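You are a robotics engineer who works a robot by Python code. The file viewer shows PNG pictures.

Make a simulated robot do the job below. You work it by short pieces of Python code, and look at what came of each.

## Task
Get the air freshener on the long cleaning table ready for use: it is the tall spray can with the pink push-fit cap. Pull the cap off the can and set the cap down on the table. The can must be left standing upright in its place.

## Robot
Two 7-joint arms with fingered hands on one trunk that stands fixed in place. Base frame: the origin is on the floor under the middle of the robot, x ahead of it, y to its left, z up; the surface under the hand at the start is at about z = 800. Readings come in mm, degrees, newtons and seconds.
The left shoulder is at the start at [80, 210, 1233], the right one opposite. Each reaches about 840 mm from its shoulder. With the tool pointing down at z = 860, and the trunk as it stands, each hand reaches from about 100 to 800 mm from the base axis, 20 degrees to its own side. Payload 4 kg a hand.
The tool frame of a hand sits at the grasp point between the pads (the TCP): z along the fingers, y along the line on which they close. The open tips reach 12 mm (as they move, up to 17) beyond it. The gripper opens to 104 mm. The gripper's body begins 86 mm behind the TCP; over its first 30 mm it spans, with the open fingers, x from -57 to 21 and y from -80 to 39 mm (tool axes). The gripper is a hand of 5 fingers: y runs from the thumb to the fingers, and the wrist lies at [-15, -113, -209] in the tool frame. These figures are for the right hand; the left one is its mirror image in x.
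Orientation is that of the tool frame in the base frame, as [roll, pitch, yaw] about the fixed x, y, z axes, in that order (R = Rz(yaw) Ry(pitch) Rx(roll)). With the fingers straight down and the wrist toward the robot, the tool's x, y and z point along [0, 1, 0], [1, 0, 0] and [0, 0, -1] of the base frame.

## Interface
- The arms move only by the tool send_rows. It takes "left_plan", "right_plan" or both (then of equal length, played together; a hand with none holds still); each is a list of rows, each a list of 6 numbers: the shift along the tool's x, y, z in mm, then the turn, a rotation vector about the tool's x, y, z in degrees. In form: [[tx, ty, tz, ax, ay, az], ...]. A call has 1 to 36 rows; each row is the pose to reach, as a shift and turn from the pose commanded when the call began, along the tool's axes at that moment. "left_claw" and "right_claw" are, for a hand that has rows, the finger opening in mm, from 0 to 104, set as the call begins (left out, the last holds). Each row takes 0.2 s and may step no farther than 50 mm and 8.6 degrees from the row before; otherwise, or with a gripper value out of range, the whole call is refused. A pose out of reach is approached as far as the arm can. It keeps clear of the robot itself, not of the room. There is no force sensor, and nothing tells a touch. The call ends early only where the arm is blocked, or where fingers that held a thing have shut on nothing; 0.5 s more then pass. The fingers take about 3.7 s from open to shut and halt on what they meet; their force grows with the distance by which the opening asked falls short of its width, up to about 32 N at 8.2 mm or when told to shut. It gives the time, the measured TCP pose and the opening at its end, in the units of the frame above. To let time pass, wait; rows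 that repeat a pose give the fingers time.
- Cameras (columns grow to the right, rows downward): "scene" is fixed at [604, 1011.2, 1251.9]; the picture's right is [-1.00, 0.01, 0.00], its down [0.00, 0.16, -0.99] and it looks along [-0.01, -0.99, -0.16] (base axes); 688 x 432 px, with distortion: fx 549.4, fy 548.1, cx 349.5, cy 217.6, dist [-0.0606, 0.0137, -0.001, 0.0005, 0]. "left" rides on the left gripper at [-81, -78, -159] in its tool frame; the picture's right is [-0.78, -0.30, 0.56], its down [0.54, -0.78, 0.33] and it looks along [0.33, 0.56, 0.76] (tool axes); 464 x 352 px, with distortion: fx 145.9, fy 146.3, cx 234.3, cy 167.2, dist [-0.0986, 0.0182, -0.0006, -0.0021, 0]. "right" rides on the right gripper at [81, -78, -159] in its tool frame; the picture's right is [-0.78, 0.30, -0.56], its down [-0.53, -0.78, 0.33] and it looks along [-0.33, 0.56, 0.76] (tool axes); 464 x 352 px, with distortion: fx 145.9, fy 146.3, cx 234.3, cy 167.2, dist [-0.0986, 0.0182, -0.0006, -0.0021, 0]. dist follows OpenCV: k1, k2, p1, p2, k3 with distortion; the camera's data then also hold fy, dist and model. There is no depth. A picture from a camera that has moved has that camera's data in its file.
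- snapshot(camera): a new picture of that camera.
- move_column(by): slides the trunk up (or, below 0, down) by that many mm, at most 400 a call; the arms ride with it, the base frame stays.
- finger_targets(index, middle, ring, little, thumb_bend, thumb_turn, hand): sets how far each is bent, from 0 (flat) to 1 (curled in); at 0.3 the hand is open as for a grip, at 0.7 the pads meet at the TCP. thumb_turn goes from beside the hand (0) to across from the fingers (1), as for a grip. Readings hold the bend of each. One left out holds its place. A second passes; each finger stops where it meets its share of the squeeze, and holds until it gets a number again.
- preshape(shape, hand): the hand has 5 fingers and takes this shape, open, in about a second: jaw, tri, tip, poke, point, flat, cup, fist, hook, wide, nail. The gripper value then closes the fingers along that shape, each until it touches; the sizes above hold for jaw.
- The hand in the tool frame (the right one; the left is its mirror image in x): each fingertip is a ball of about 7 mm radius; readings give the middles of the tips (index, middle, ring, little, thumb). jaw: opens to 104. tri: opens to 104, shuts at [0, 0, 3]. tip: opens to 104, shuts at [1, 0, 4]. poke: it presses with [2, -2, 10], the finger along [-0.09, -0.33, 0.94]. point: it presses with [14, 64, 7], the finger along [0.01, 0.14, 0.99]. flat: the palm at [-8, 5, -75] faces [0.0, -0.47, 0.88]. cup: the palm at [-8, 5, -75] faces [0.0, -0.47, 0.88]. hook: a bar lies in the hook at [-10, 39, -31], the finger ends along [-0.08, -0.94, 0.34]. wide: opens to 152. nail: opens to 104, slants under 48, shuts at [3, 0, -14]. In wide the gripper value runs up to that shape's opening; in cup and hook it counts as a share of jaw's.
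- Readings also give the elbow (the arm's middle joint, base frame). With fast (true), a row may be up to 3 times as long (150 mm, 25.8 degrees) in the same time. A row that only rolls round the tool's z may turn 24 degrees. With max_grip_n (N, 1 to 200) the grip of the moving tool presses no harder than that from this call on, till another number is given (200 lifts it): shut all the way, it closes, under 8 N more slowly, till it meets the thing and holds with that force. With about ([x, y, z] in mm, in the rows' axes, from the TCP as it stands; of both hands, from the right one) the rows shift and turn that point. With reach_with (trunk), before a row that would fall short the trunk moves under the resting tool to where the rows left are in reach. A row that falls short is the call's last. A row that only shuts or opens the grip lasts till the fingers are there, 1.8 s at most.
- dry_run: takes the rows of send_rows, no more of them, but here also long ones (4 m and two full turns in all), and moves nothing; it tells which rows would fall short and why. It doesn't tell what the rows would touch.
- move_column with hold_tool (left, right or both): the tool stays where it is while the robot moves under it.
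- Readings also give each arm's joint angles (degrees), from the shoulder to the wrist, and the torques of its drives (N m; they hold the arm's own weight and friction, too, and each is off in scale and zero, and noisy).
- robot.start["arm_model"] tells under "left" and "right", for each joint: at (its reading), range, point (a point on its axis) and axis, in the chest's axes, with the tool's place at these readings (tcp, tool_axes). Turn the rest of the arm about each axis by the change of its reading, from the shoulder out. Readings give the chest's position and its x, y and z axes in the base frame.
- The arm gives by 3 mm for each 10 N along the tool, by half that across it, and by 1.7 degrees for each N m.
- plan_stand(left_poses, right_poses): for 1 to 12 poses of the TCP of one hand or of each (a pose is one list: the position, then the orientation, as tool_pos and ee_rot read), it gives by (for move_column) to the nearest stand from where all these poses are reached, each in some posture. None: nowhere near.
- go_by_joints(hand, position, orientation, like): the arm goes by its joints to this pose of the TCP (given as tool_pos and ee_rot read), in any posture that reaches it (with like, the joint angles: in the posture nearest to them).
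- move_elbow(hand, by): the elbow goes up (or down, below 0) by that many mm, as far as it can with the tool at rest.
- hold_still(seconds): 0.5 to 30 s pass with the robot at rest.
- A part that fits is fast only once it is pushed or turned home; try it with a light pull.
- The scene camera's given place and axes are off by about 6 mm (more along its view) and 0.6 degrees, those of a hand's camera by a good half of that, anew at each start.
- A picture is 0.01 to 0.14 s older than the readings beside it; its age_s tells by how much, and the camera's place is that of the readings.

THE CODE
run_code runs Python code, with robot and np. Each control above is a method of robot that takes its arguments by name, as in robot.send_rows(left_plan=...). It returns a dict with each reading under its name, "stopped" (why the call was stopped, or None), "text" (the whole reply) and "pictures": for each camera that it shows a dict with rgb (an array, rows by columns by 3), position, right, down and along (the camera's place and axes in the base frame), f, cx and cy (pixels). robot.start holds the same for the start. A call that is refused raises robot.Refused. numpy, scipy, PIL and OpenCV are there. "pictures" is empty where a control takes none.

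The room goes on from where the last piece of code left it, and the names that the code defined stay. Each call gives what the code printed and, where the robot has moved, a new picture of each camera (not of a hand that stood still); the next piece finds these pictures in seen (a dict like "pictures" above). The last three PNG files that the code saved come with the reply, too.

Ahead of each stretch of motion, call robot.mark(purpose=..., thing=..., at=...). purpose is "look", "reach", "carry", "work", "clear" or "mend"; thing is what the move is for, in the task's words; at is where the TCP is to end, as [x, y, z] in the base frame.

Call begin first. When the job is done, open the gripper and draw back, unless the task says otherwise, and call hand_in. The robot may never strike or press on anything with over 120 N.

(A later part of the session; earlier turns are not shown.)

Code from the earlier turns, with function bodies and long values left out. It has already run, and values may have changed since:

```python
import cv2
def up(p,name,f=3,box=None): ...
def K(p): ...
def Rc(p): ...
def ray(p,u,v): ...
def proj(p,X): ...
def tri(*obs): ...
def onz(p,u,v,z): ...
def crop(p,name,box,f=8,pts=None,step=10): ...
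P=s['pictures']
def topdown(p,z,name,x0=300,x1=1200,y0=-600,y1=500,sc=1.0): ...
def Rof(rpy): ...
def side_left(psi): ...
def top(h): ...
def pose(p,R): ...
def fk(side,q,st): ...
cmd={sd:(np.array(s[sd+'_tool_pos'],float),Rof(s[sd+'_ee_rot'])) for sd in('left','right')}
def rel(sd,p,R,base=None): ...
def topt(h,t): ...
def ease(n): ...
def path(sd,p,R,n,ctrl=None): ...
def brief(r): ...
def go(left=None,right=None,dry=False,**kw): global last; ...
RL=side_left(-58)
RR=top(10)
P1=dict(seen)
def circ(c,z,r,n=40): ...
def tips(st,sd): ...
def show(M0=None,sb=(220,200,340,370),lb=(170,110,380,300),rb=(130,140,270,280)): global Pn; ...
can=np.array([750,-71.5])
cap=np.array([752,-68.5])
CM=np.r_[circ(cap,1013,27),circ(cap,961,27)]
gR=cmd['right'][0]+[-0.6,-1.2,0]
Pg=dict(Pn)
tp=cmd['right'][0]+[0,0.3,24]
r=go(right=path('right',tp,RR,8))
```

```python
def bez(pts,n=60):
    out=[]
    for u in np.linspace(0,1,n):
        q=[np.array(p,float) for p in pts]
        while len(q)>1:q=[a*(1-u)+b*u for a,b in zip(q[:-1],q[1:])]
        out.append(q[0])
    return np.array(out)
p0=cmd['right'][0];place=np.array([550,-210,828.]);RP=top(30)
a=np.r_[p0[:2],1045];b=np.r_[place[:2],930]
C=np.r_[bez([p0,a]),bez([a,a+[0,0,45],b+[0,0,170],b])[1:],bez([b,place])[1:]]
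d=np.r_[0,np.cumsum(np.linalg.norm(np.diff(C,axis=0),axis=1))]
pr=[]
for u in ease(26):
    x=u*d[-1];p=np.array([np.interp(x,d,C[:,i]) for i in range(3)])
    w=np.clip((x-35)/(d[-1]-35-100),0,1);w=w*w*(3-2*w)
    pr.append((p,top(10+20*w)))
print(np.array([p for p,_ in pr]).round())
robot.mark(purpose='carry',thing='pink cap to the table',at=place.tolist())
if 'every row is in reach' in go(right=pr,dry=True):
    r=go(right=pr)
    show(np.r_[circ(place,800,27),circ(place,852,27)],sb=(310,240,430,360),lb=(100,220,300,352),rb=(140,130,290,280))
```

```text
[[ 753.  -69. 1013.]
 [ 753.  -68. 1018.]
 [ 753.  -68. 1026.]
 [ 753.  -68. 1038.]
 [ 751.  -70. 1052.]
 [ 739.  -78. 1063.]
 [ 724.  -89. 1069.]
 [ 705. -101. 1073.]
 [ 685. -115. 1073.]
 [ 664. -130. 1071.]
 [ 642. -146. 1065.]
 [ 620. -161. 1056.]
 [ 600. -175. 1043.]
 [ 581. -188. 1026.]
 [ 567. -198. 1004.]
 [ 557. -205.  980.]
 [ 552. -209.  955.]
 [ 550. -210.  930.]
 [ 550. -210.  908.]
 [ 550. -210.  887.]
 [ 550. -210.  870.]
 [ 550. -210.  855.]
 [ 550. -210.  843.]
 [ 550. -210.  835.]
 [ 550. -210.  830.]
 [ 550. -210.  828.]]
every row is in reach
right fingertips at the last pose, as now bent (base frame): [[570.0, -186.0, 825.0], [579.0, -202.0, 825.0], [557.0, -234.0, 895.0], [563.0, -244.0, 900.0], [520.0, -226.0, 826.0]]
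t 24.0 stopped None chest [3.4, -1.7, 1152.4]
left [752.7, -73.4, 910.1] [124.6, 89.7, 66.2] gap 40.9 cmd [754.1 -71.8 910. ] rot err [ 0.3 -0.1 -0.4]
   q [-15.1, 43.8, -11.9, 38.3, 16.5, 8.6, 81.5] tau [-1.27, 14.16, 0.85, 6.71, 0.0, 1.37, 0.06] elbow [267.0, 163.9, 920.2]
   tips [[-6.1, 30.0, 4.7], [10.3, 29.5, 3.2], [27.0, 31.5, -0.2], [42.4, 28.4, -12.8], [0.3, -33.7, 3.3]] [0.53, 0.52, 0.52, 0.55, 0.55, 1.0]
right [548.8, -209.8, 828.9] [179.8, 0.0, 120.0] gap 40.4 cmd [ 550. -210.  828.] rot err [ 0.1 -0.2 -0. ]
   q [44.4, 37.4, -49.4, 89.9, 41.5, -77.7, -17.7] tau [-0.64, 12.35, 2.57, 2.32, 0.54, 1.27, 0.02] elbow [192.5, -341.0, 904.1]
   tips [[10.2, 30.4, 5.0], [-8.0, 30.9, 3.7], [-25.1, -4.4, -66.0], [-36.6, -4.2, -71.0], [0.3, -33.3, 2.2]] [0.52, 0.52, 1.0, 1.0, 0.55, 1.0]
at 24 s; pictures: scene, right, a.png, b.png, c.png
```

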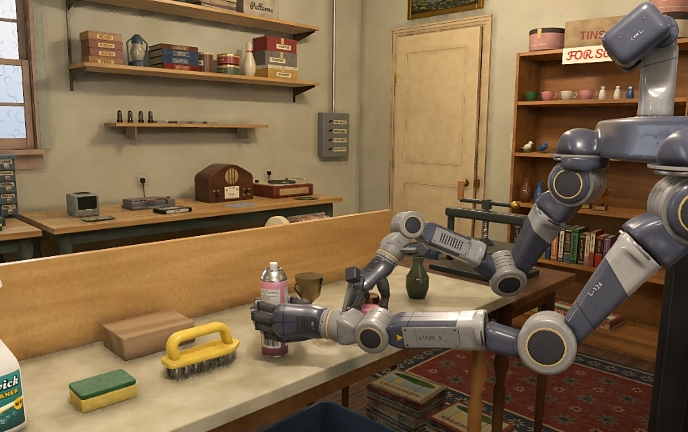

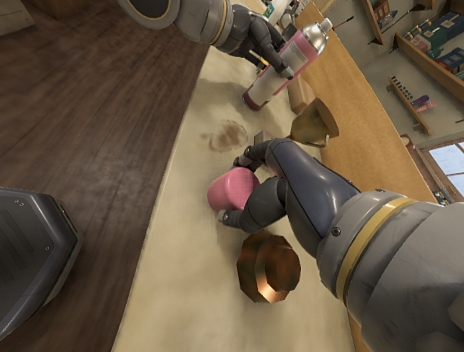

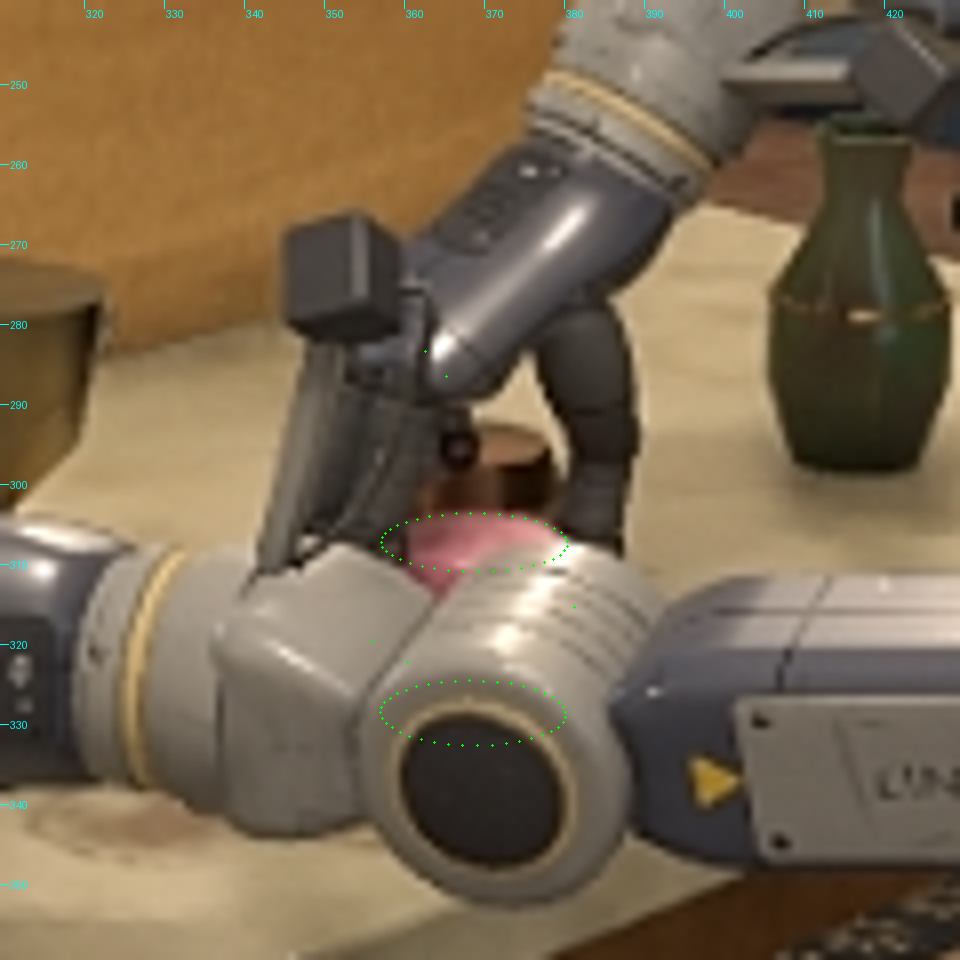

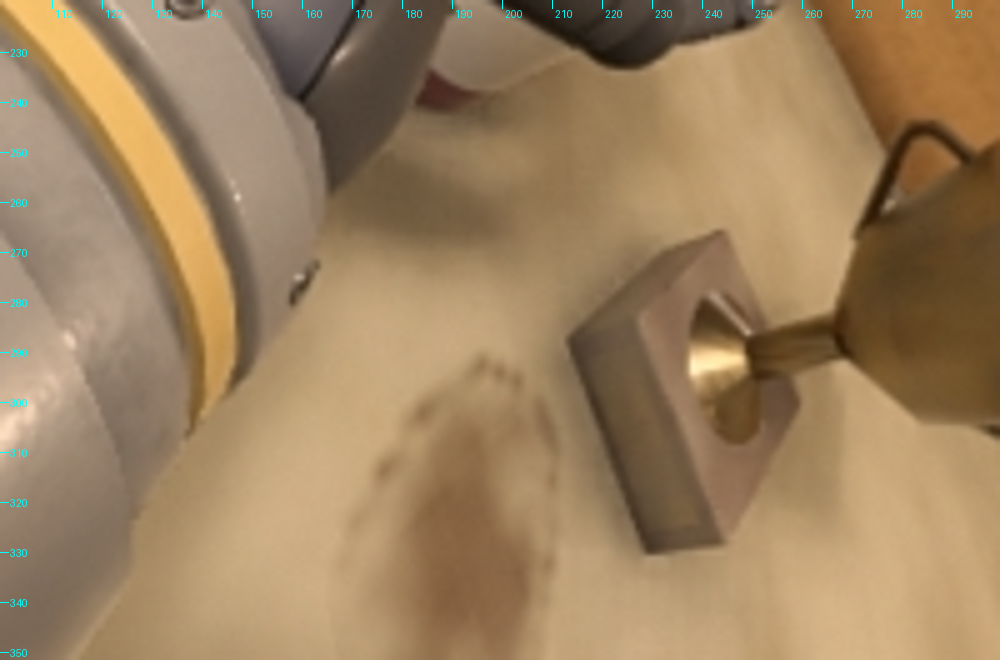

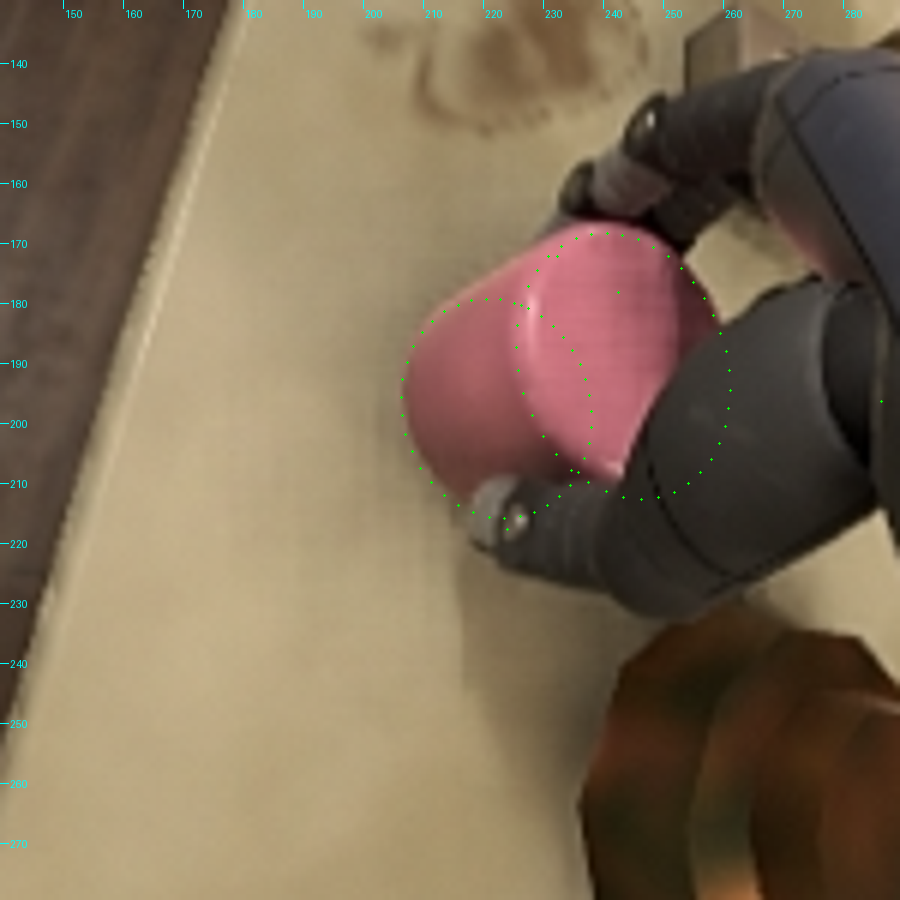

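```python
def patch(p,z,o):
    X,Y=np.meshgrid(np.arange(590,660.),np.arange(-150,-85.),indexing='ij')
    uv=(proj(p,np.c_[X.ravel(),Y.ravel(),np.full(X.size,z)])+o).astype('f4')
    g=p['rgb'].astype('f4')[...,1]
    a=cv2.remap(g,uv[:,0].reshape(X.shape),uv[:,1].reshape(X.shape),cv2.INTER_CUBIC)
    a=cv2.GaussianBlur(a,(0,0),1.5)-cv2.GaussianBlur(a,(0,0),10);return (a-a.mean())/a.std()
for nm,p in(('hover',P1['right']),('grip',Pg['right']),('start',P['right'])):
    sc=[((patch(p,z,[0,-1.2])*patch(Pn['right'],z,[0,-1.2])).mean(),z) for z in np.arange(785,815,.5)]
    print(nm,max(sc))
crop(Pn['right'],'a.png',(220,5,350,150),7,proj(Pn['right'],np.r_[circ(can,800,26),circ(can,961,26)])+[0,-1.2])
crop(Pn['scene'],'b.png',(230,235,350,370),8)
```

```text
hover (np.float32(0.88520527), np.float64(802.0))
grip (np.float32(0.94745815), np.float64(801.5))
start (np.float32(0.81958747), np.float64(803.0))
at 24 s; pictures: a.png, b.png
```

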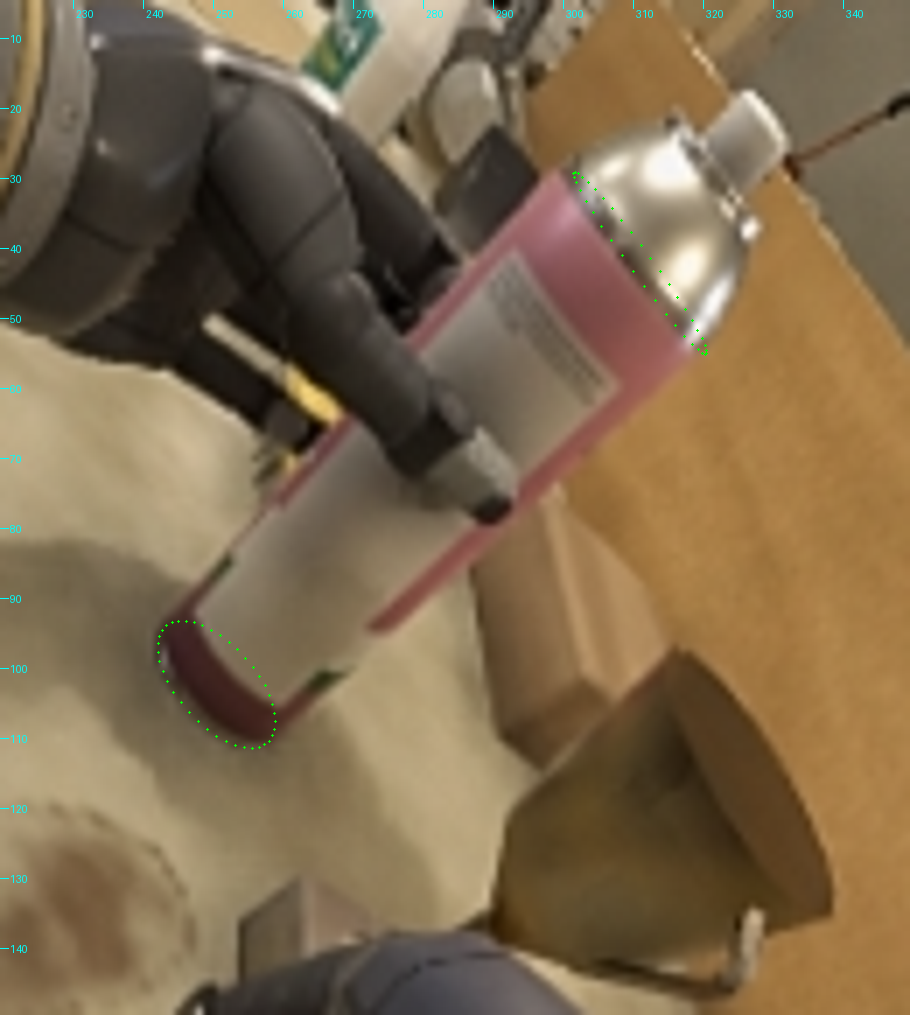

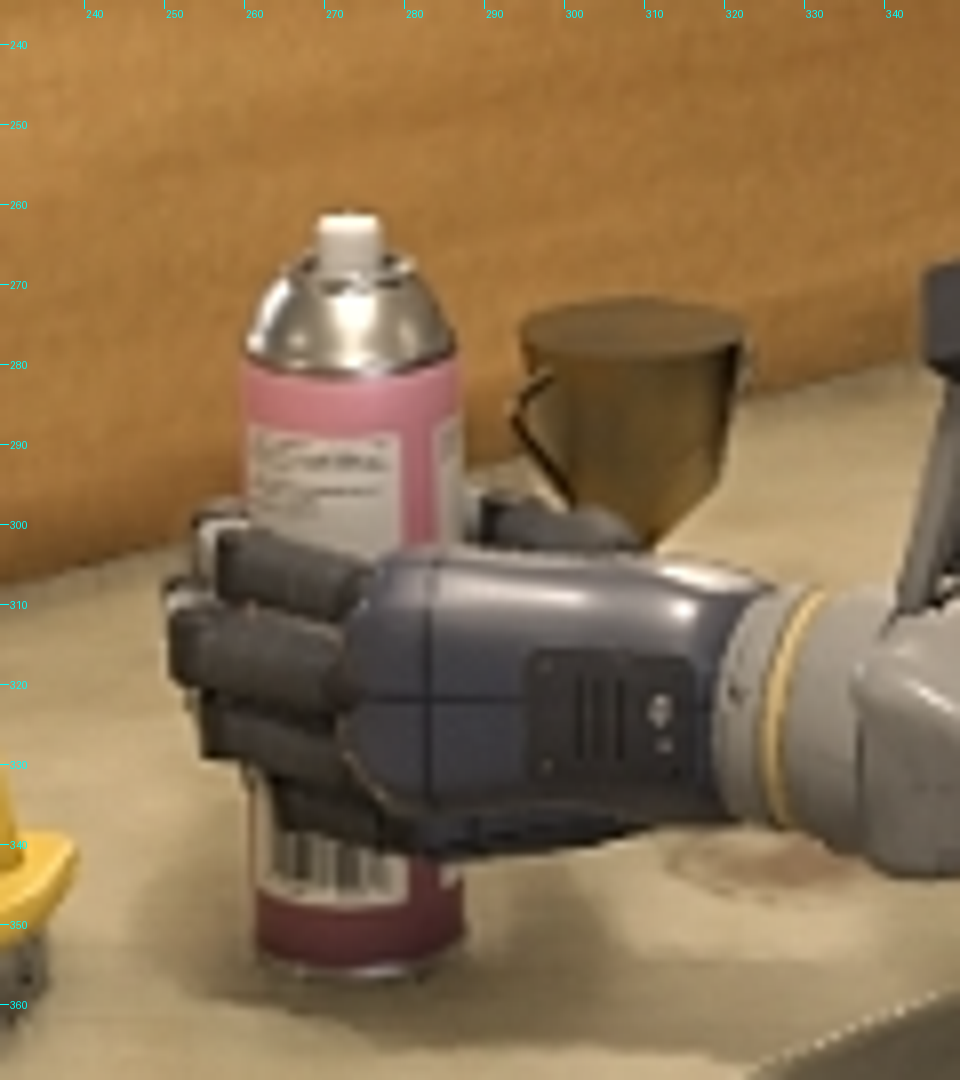

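```python
backL=cmd['left'][0]-RL.apply([0,0,140])+[0,0,25];upR=place+[-15,-10,160]
robot.mark(purpose='clear',thing='pink cap and spray can',at=upR.round().tolist())
r=go(left=[cmd['left']],right=[cmd['right']],left_claw=86,right_claw=78)
if r['left_finger_gap']>72 and r['right_finger_gap']>68:
    pl=path('left',backL,RL,11,ctrl=[cmd['left'][0]-RL.apply([0,0,80])]);pr=path('right',upR,RP,11,ctrl=[place+[0,0,100]])
    r=go(pl,pr)
show(None,sb=(230,230,440,375),lb=(150,110,410,352),rb=(130,20,310,280))
```

```text
t 25.7 stopped None chest [3.4, -1.7, 1152.4]
left [752.6, -73.2, 909.8] [-152.2, 89.9, 149.5] gap 85.7 cmd [754.1 -71.8 910. ] rot err [ 0.1  0.1 -0.3]
   q [-15.2, 43.7, -11.6, 38.5, 16.7, 8.5, 81.5] tau [-0.78, 15.84, 0.98, 7.39, -0.15, 1.88, -0.12] elbow [268.3, 162.1, 922.9]
   tips [[-6.0, 50.1, 4.0], [10.0, 49.8, 3.8], [27.2, 51.2, 0.3], [42.6, 48.6, -15.4], [0.5, -50.8, 2.6]] [0.37, 0.37, 0.37, 0.38, 0.38, 0.98]
right [548.8, -209.8, 829.2] [179.8, 0.0, 120.0] gap 79.6 cmd [ 550. -210.  828.] rot err [ 0.1 -0.2 -0. ]
   q [44.4, 37.4, -49.4, 89.9, 41.5, -77.7, -17.7] tau [-0.85, 12.49, 2.61, 2.1, 0.51, 1.22, 0.02] elbow [192.5, -341.0, 904.1]
   tips [[8.5, 46.2, 3.5], [-8.5, 46.3, 3.8], [-25.0, -6.2, -56.2], [-37.2, -7.9, -62.7], [-0.6, -47.1, 2.3]] [0.4, 0.4, 0.95, 0.97, 0.4, 0.99]
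t 29.0 stopped None chest [3.2, -1.2, 1152.7]
left [678.1, 46.4, 936.6] [-127.9, 89.8, 173.9] gap 85.7 cmd [680.   46.9 935. ] rot err [ 0.   0.2 -0.2]
   q [24.8, 28.5, -48.0, 74.5, 22.5, -4.2, 88.3] tau [-0.39, 10.76, 2.76, 6.81, -0.12, 1.94, -0.08] elbow [192.3, 276.6, 883.2]
   tips [[-6.0, 50.1, 4.0], [10.0, 49.8, 3.8], [27.2, 51.2, 0.3], [42.6, 48.6, -15.4], [0.3, -51.8, 3.4]] [0.37, 0.37, 0.37, 0.38, 0.38, 0.98]
right [534.3, -219.2, 989.6] [179.8, 0.0, 120.0] gap 79.6 cmd [ 535. -220.  988.] rot err [ 0.1 -0.2 -0. ]
   q [41.2, 58.1, -40.1, 96.0, 54.4, -97.5, -5.3] tau [-0.99, 15.26, 3.46, 0.2, 0.27, 1.36, 0.02] elbow [254.4, -384.1, 980.5]
   tips [[8.5, 46.2, 3.5], [-8.5, 46.3, 3.8], [-24.4, -6.8, -55.2], [-35.9, -8.6, -61.1], [-0.6, -47.1, 2.3]] [0.4, 0.4, 0.95, 0.96, 0.4, 0.99]
at 29 s; pictures: scene, right, left, a.png, b.png, c.png
```

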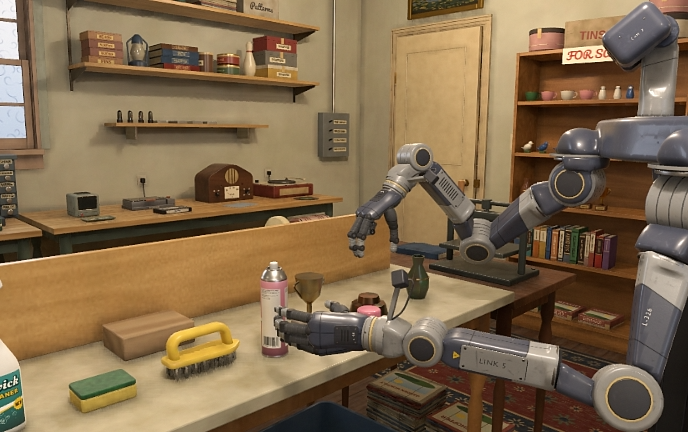

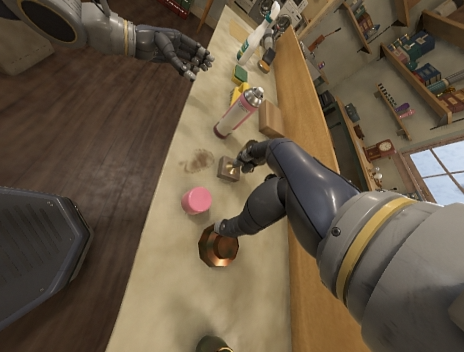

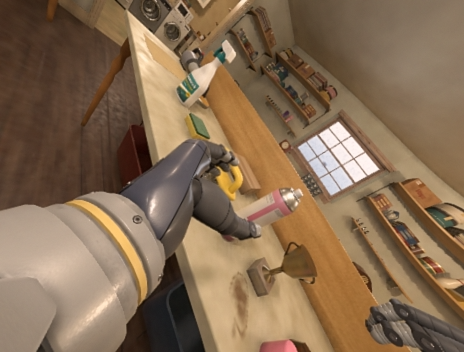

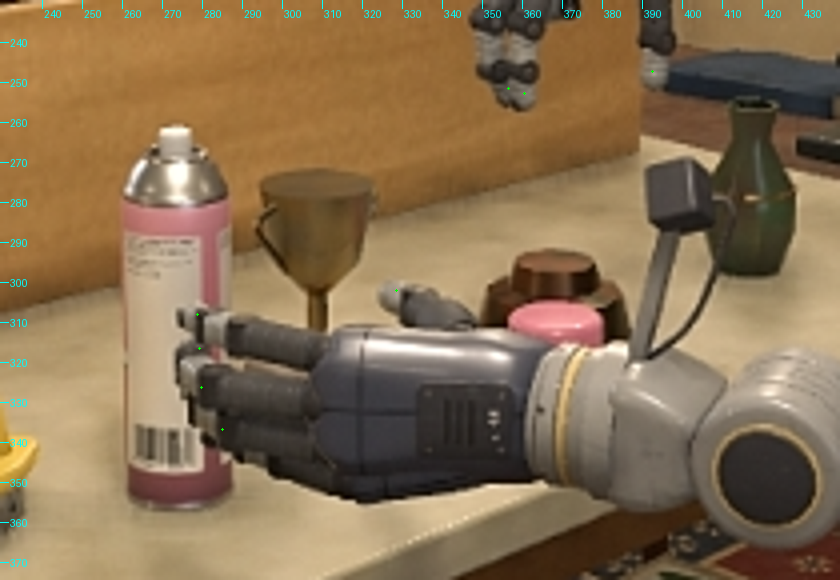

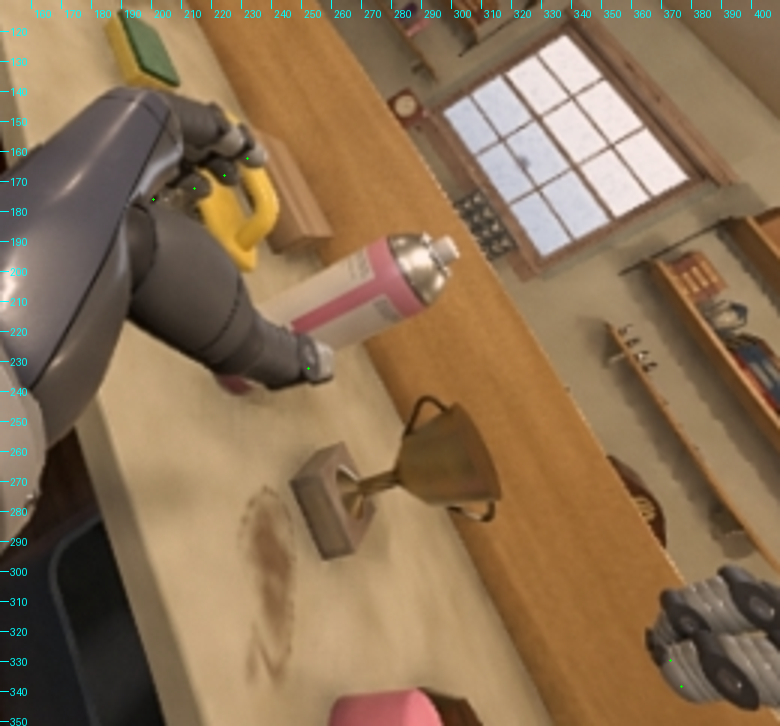

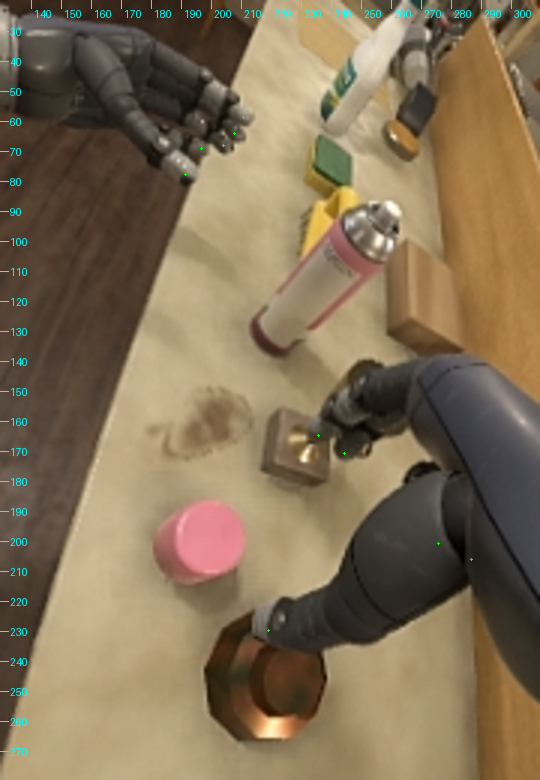

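Request:
hand_in()

```text
Handed in.
```

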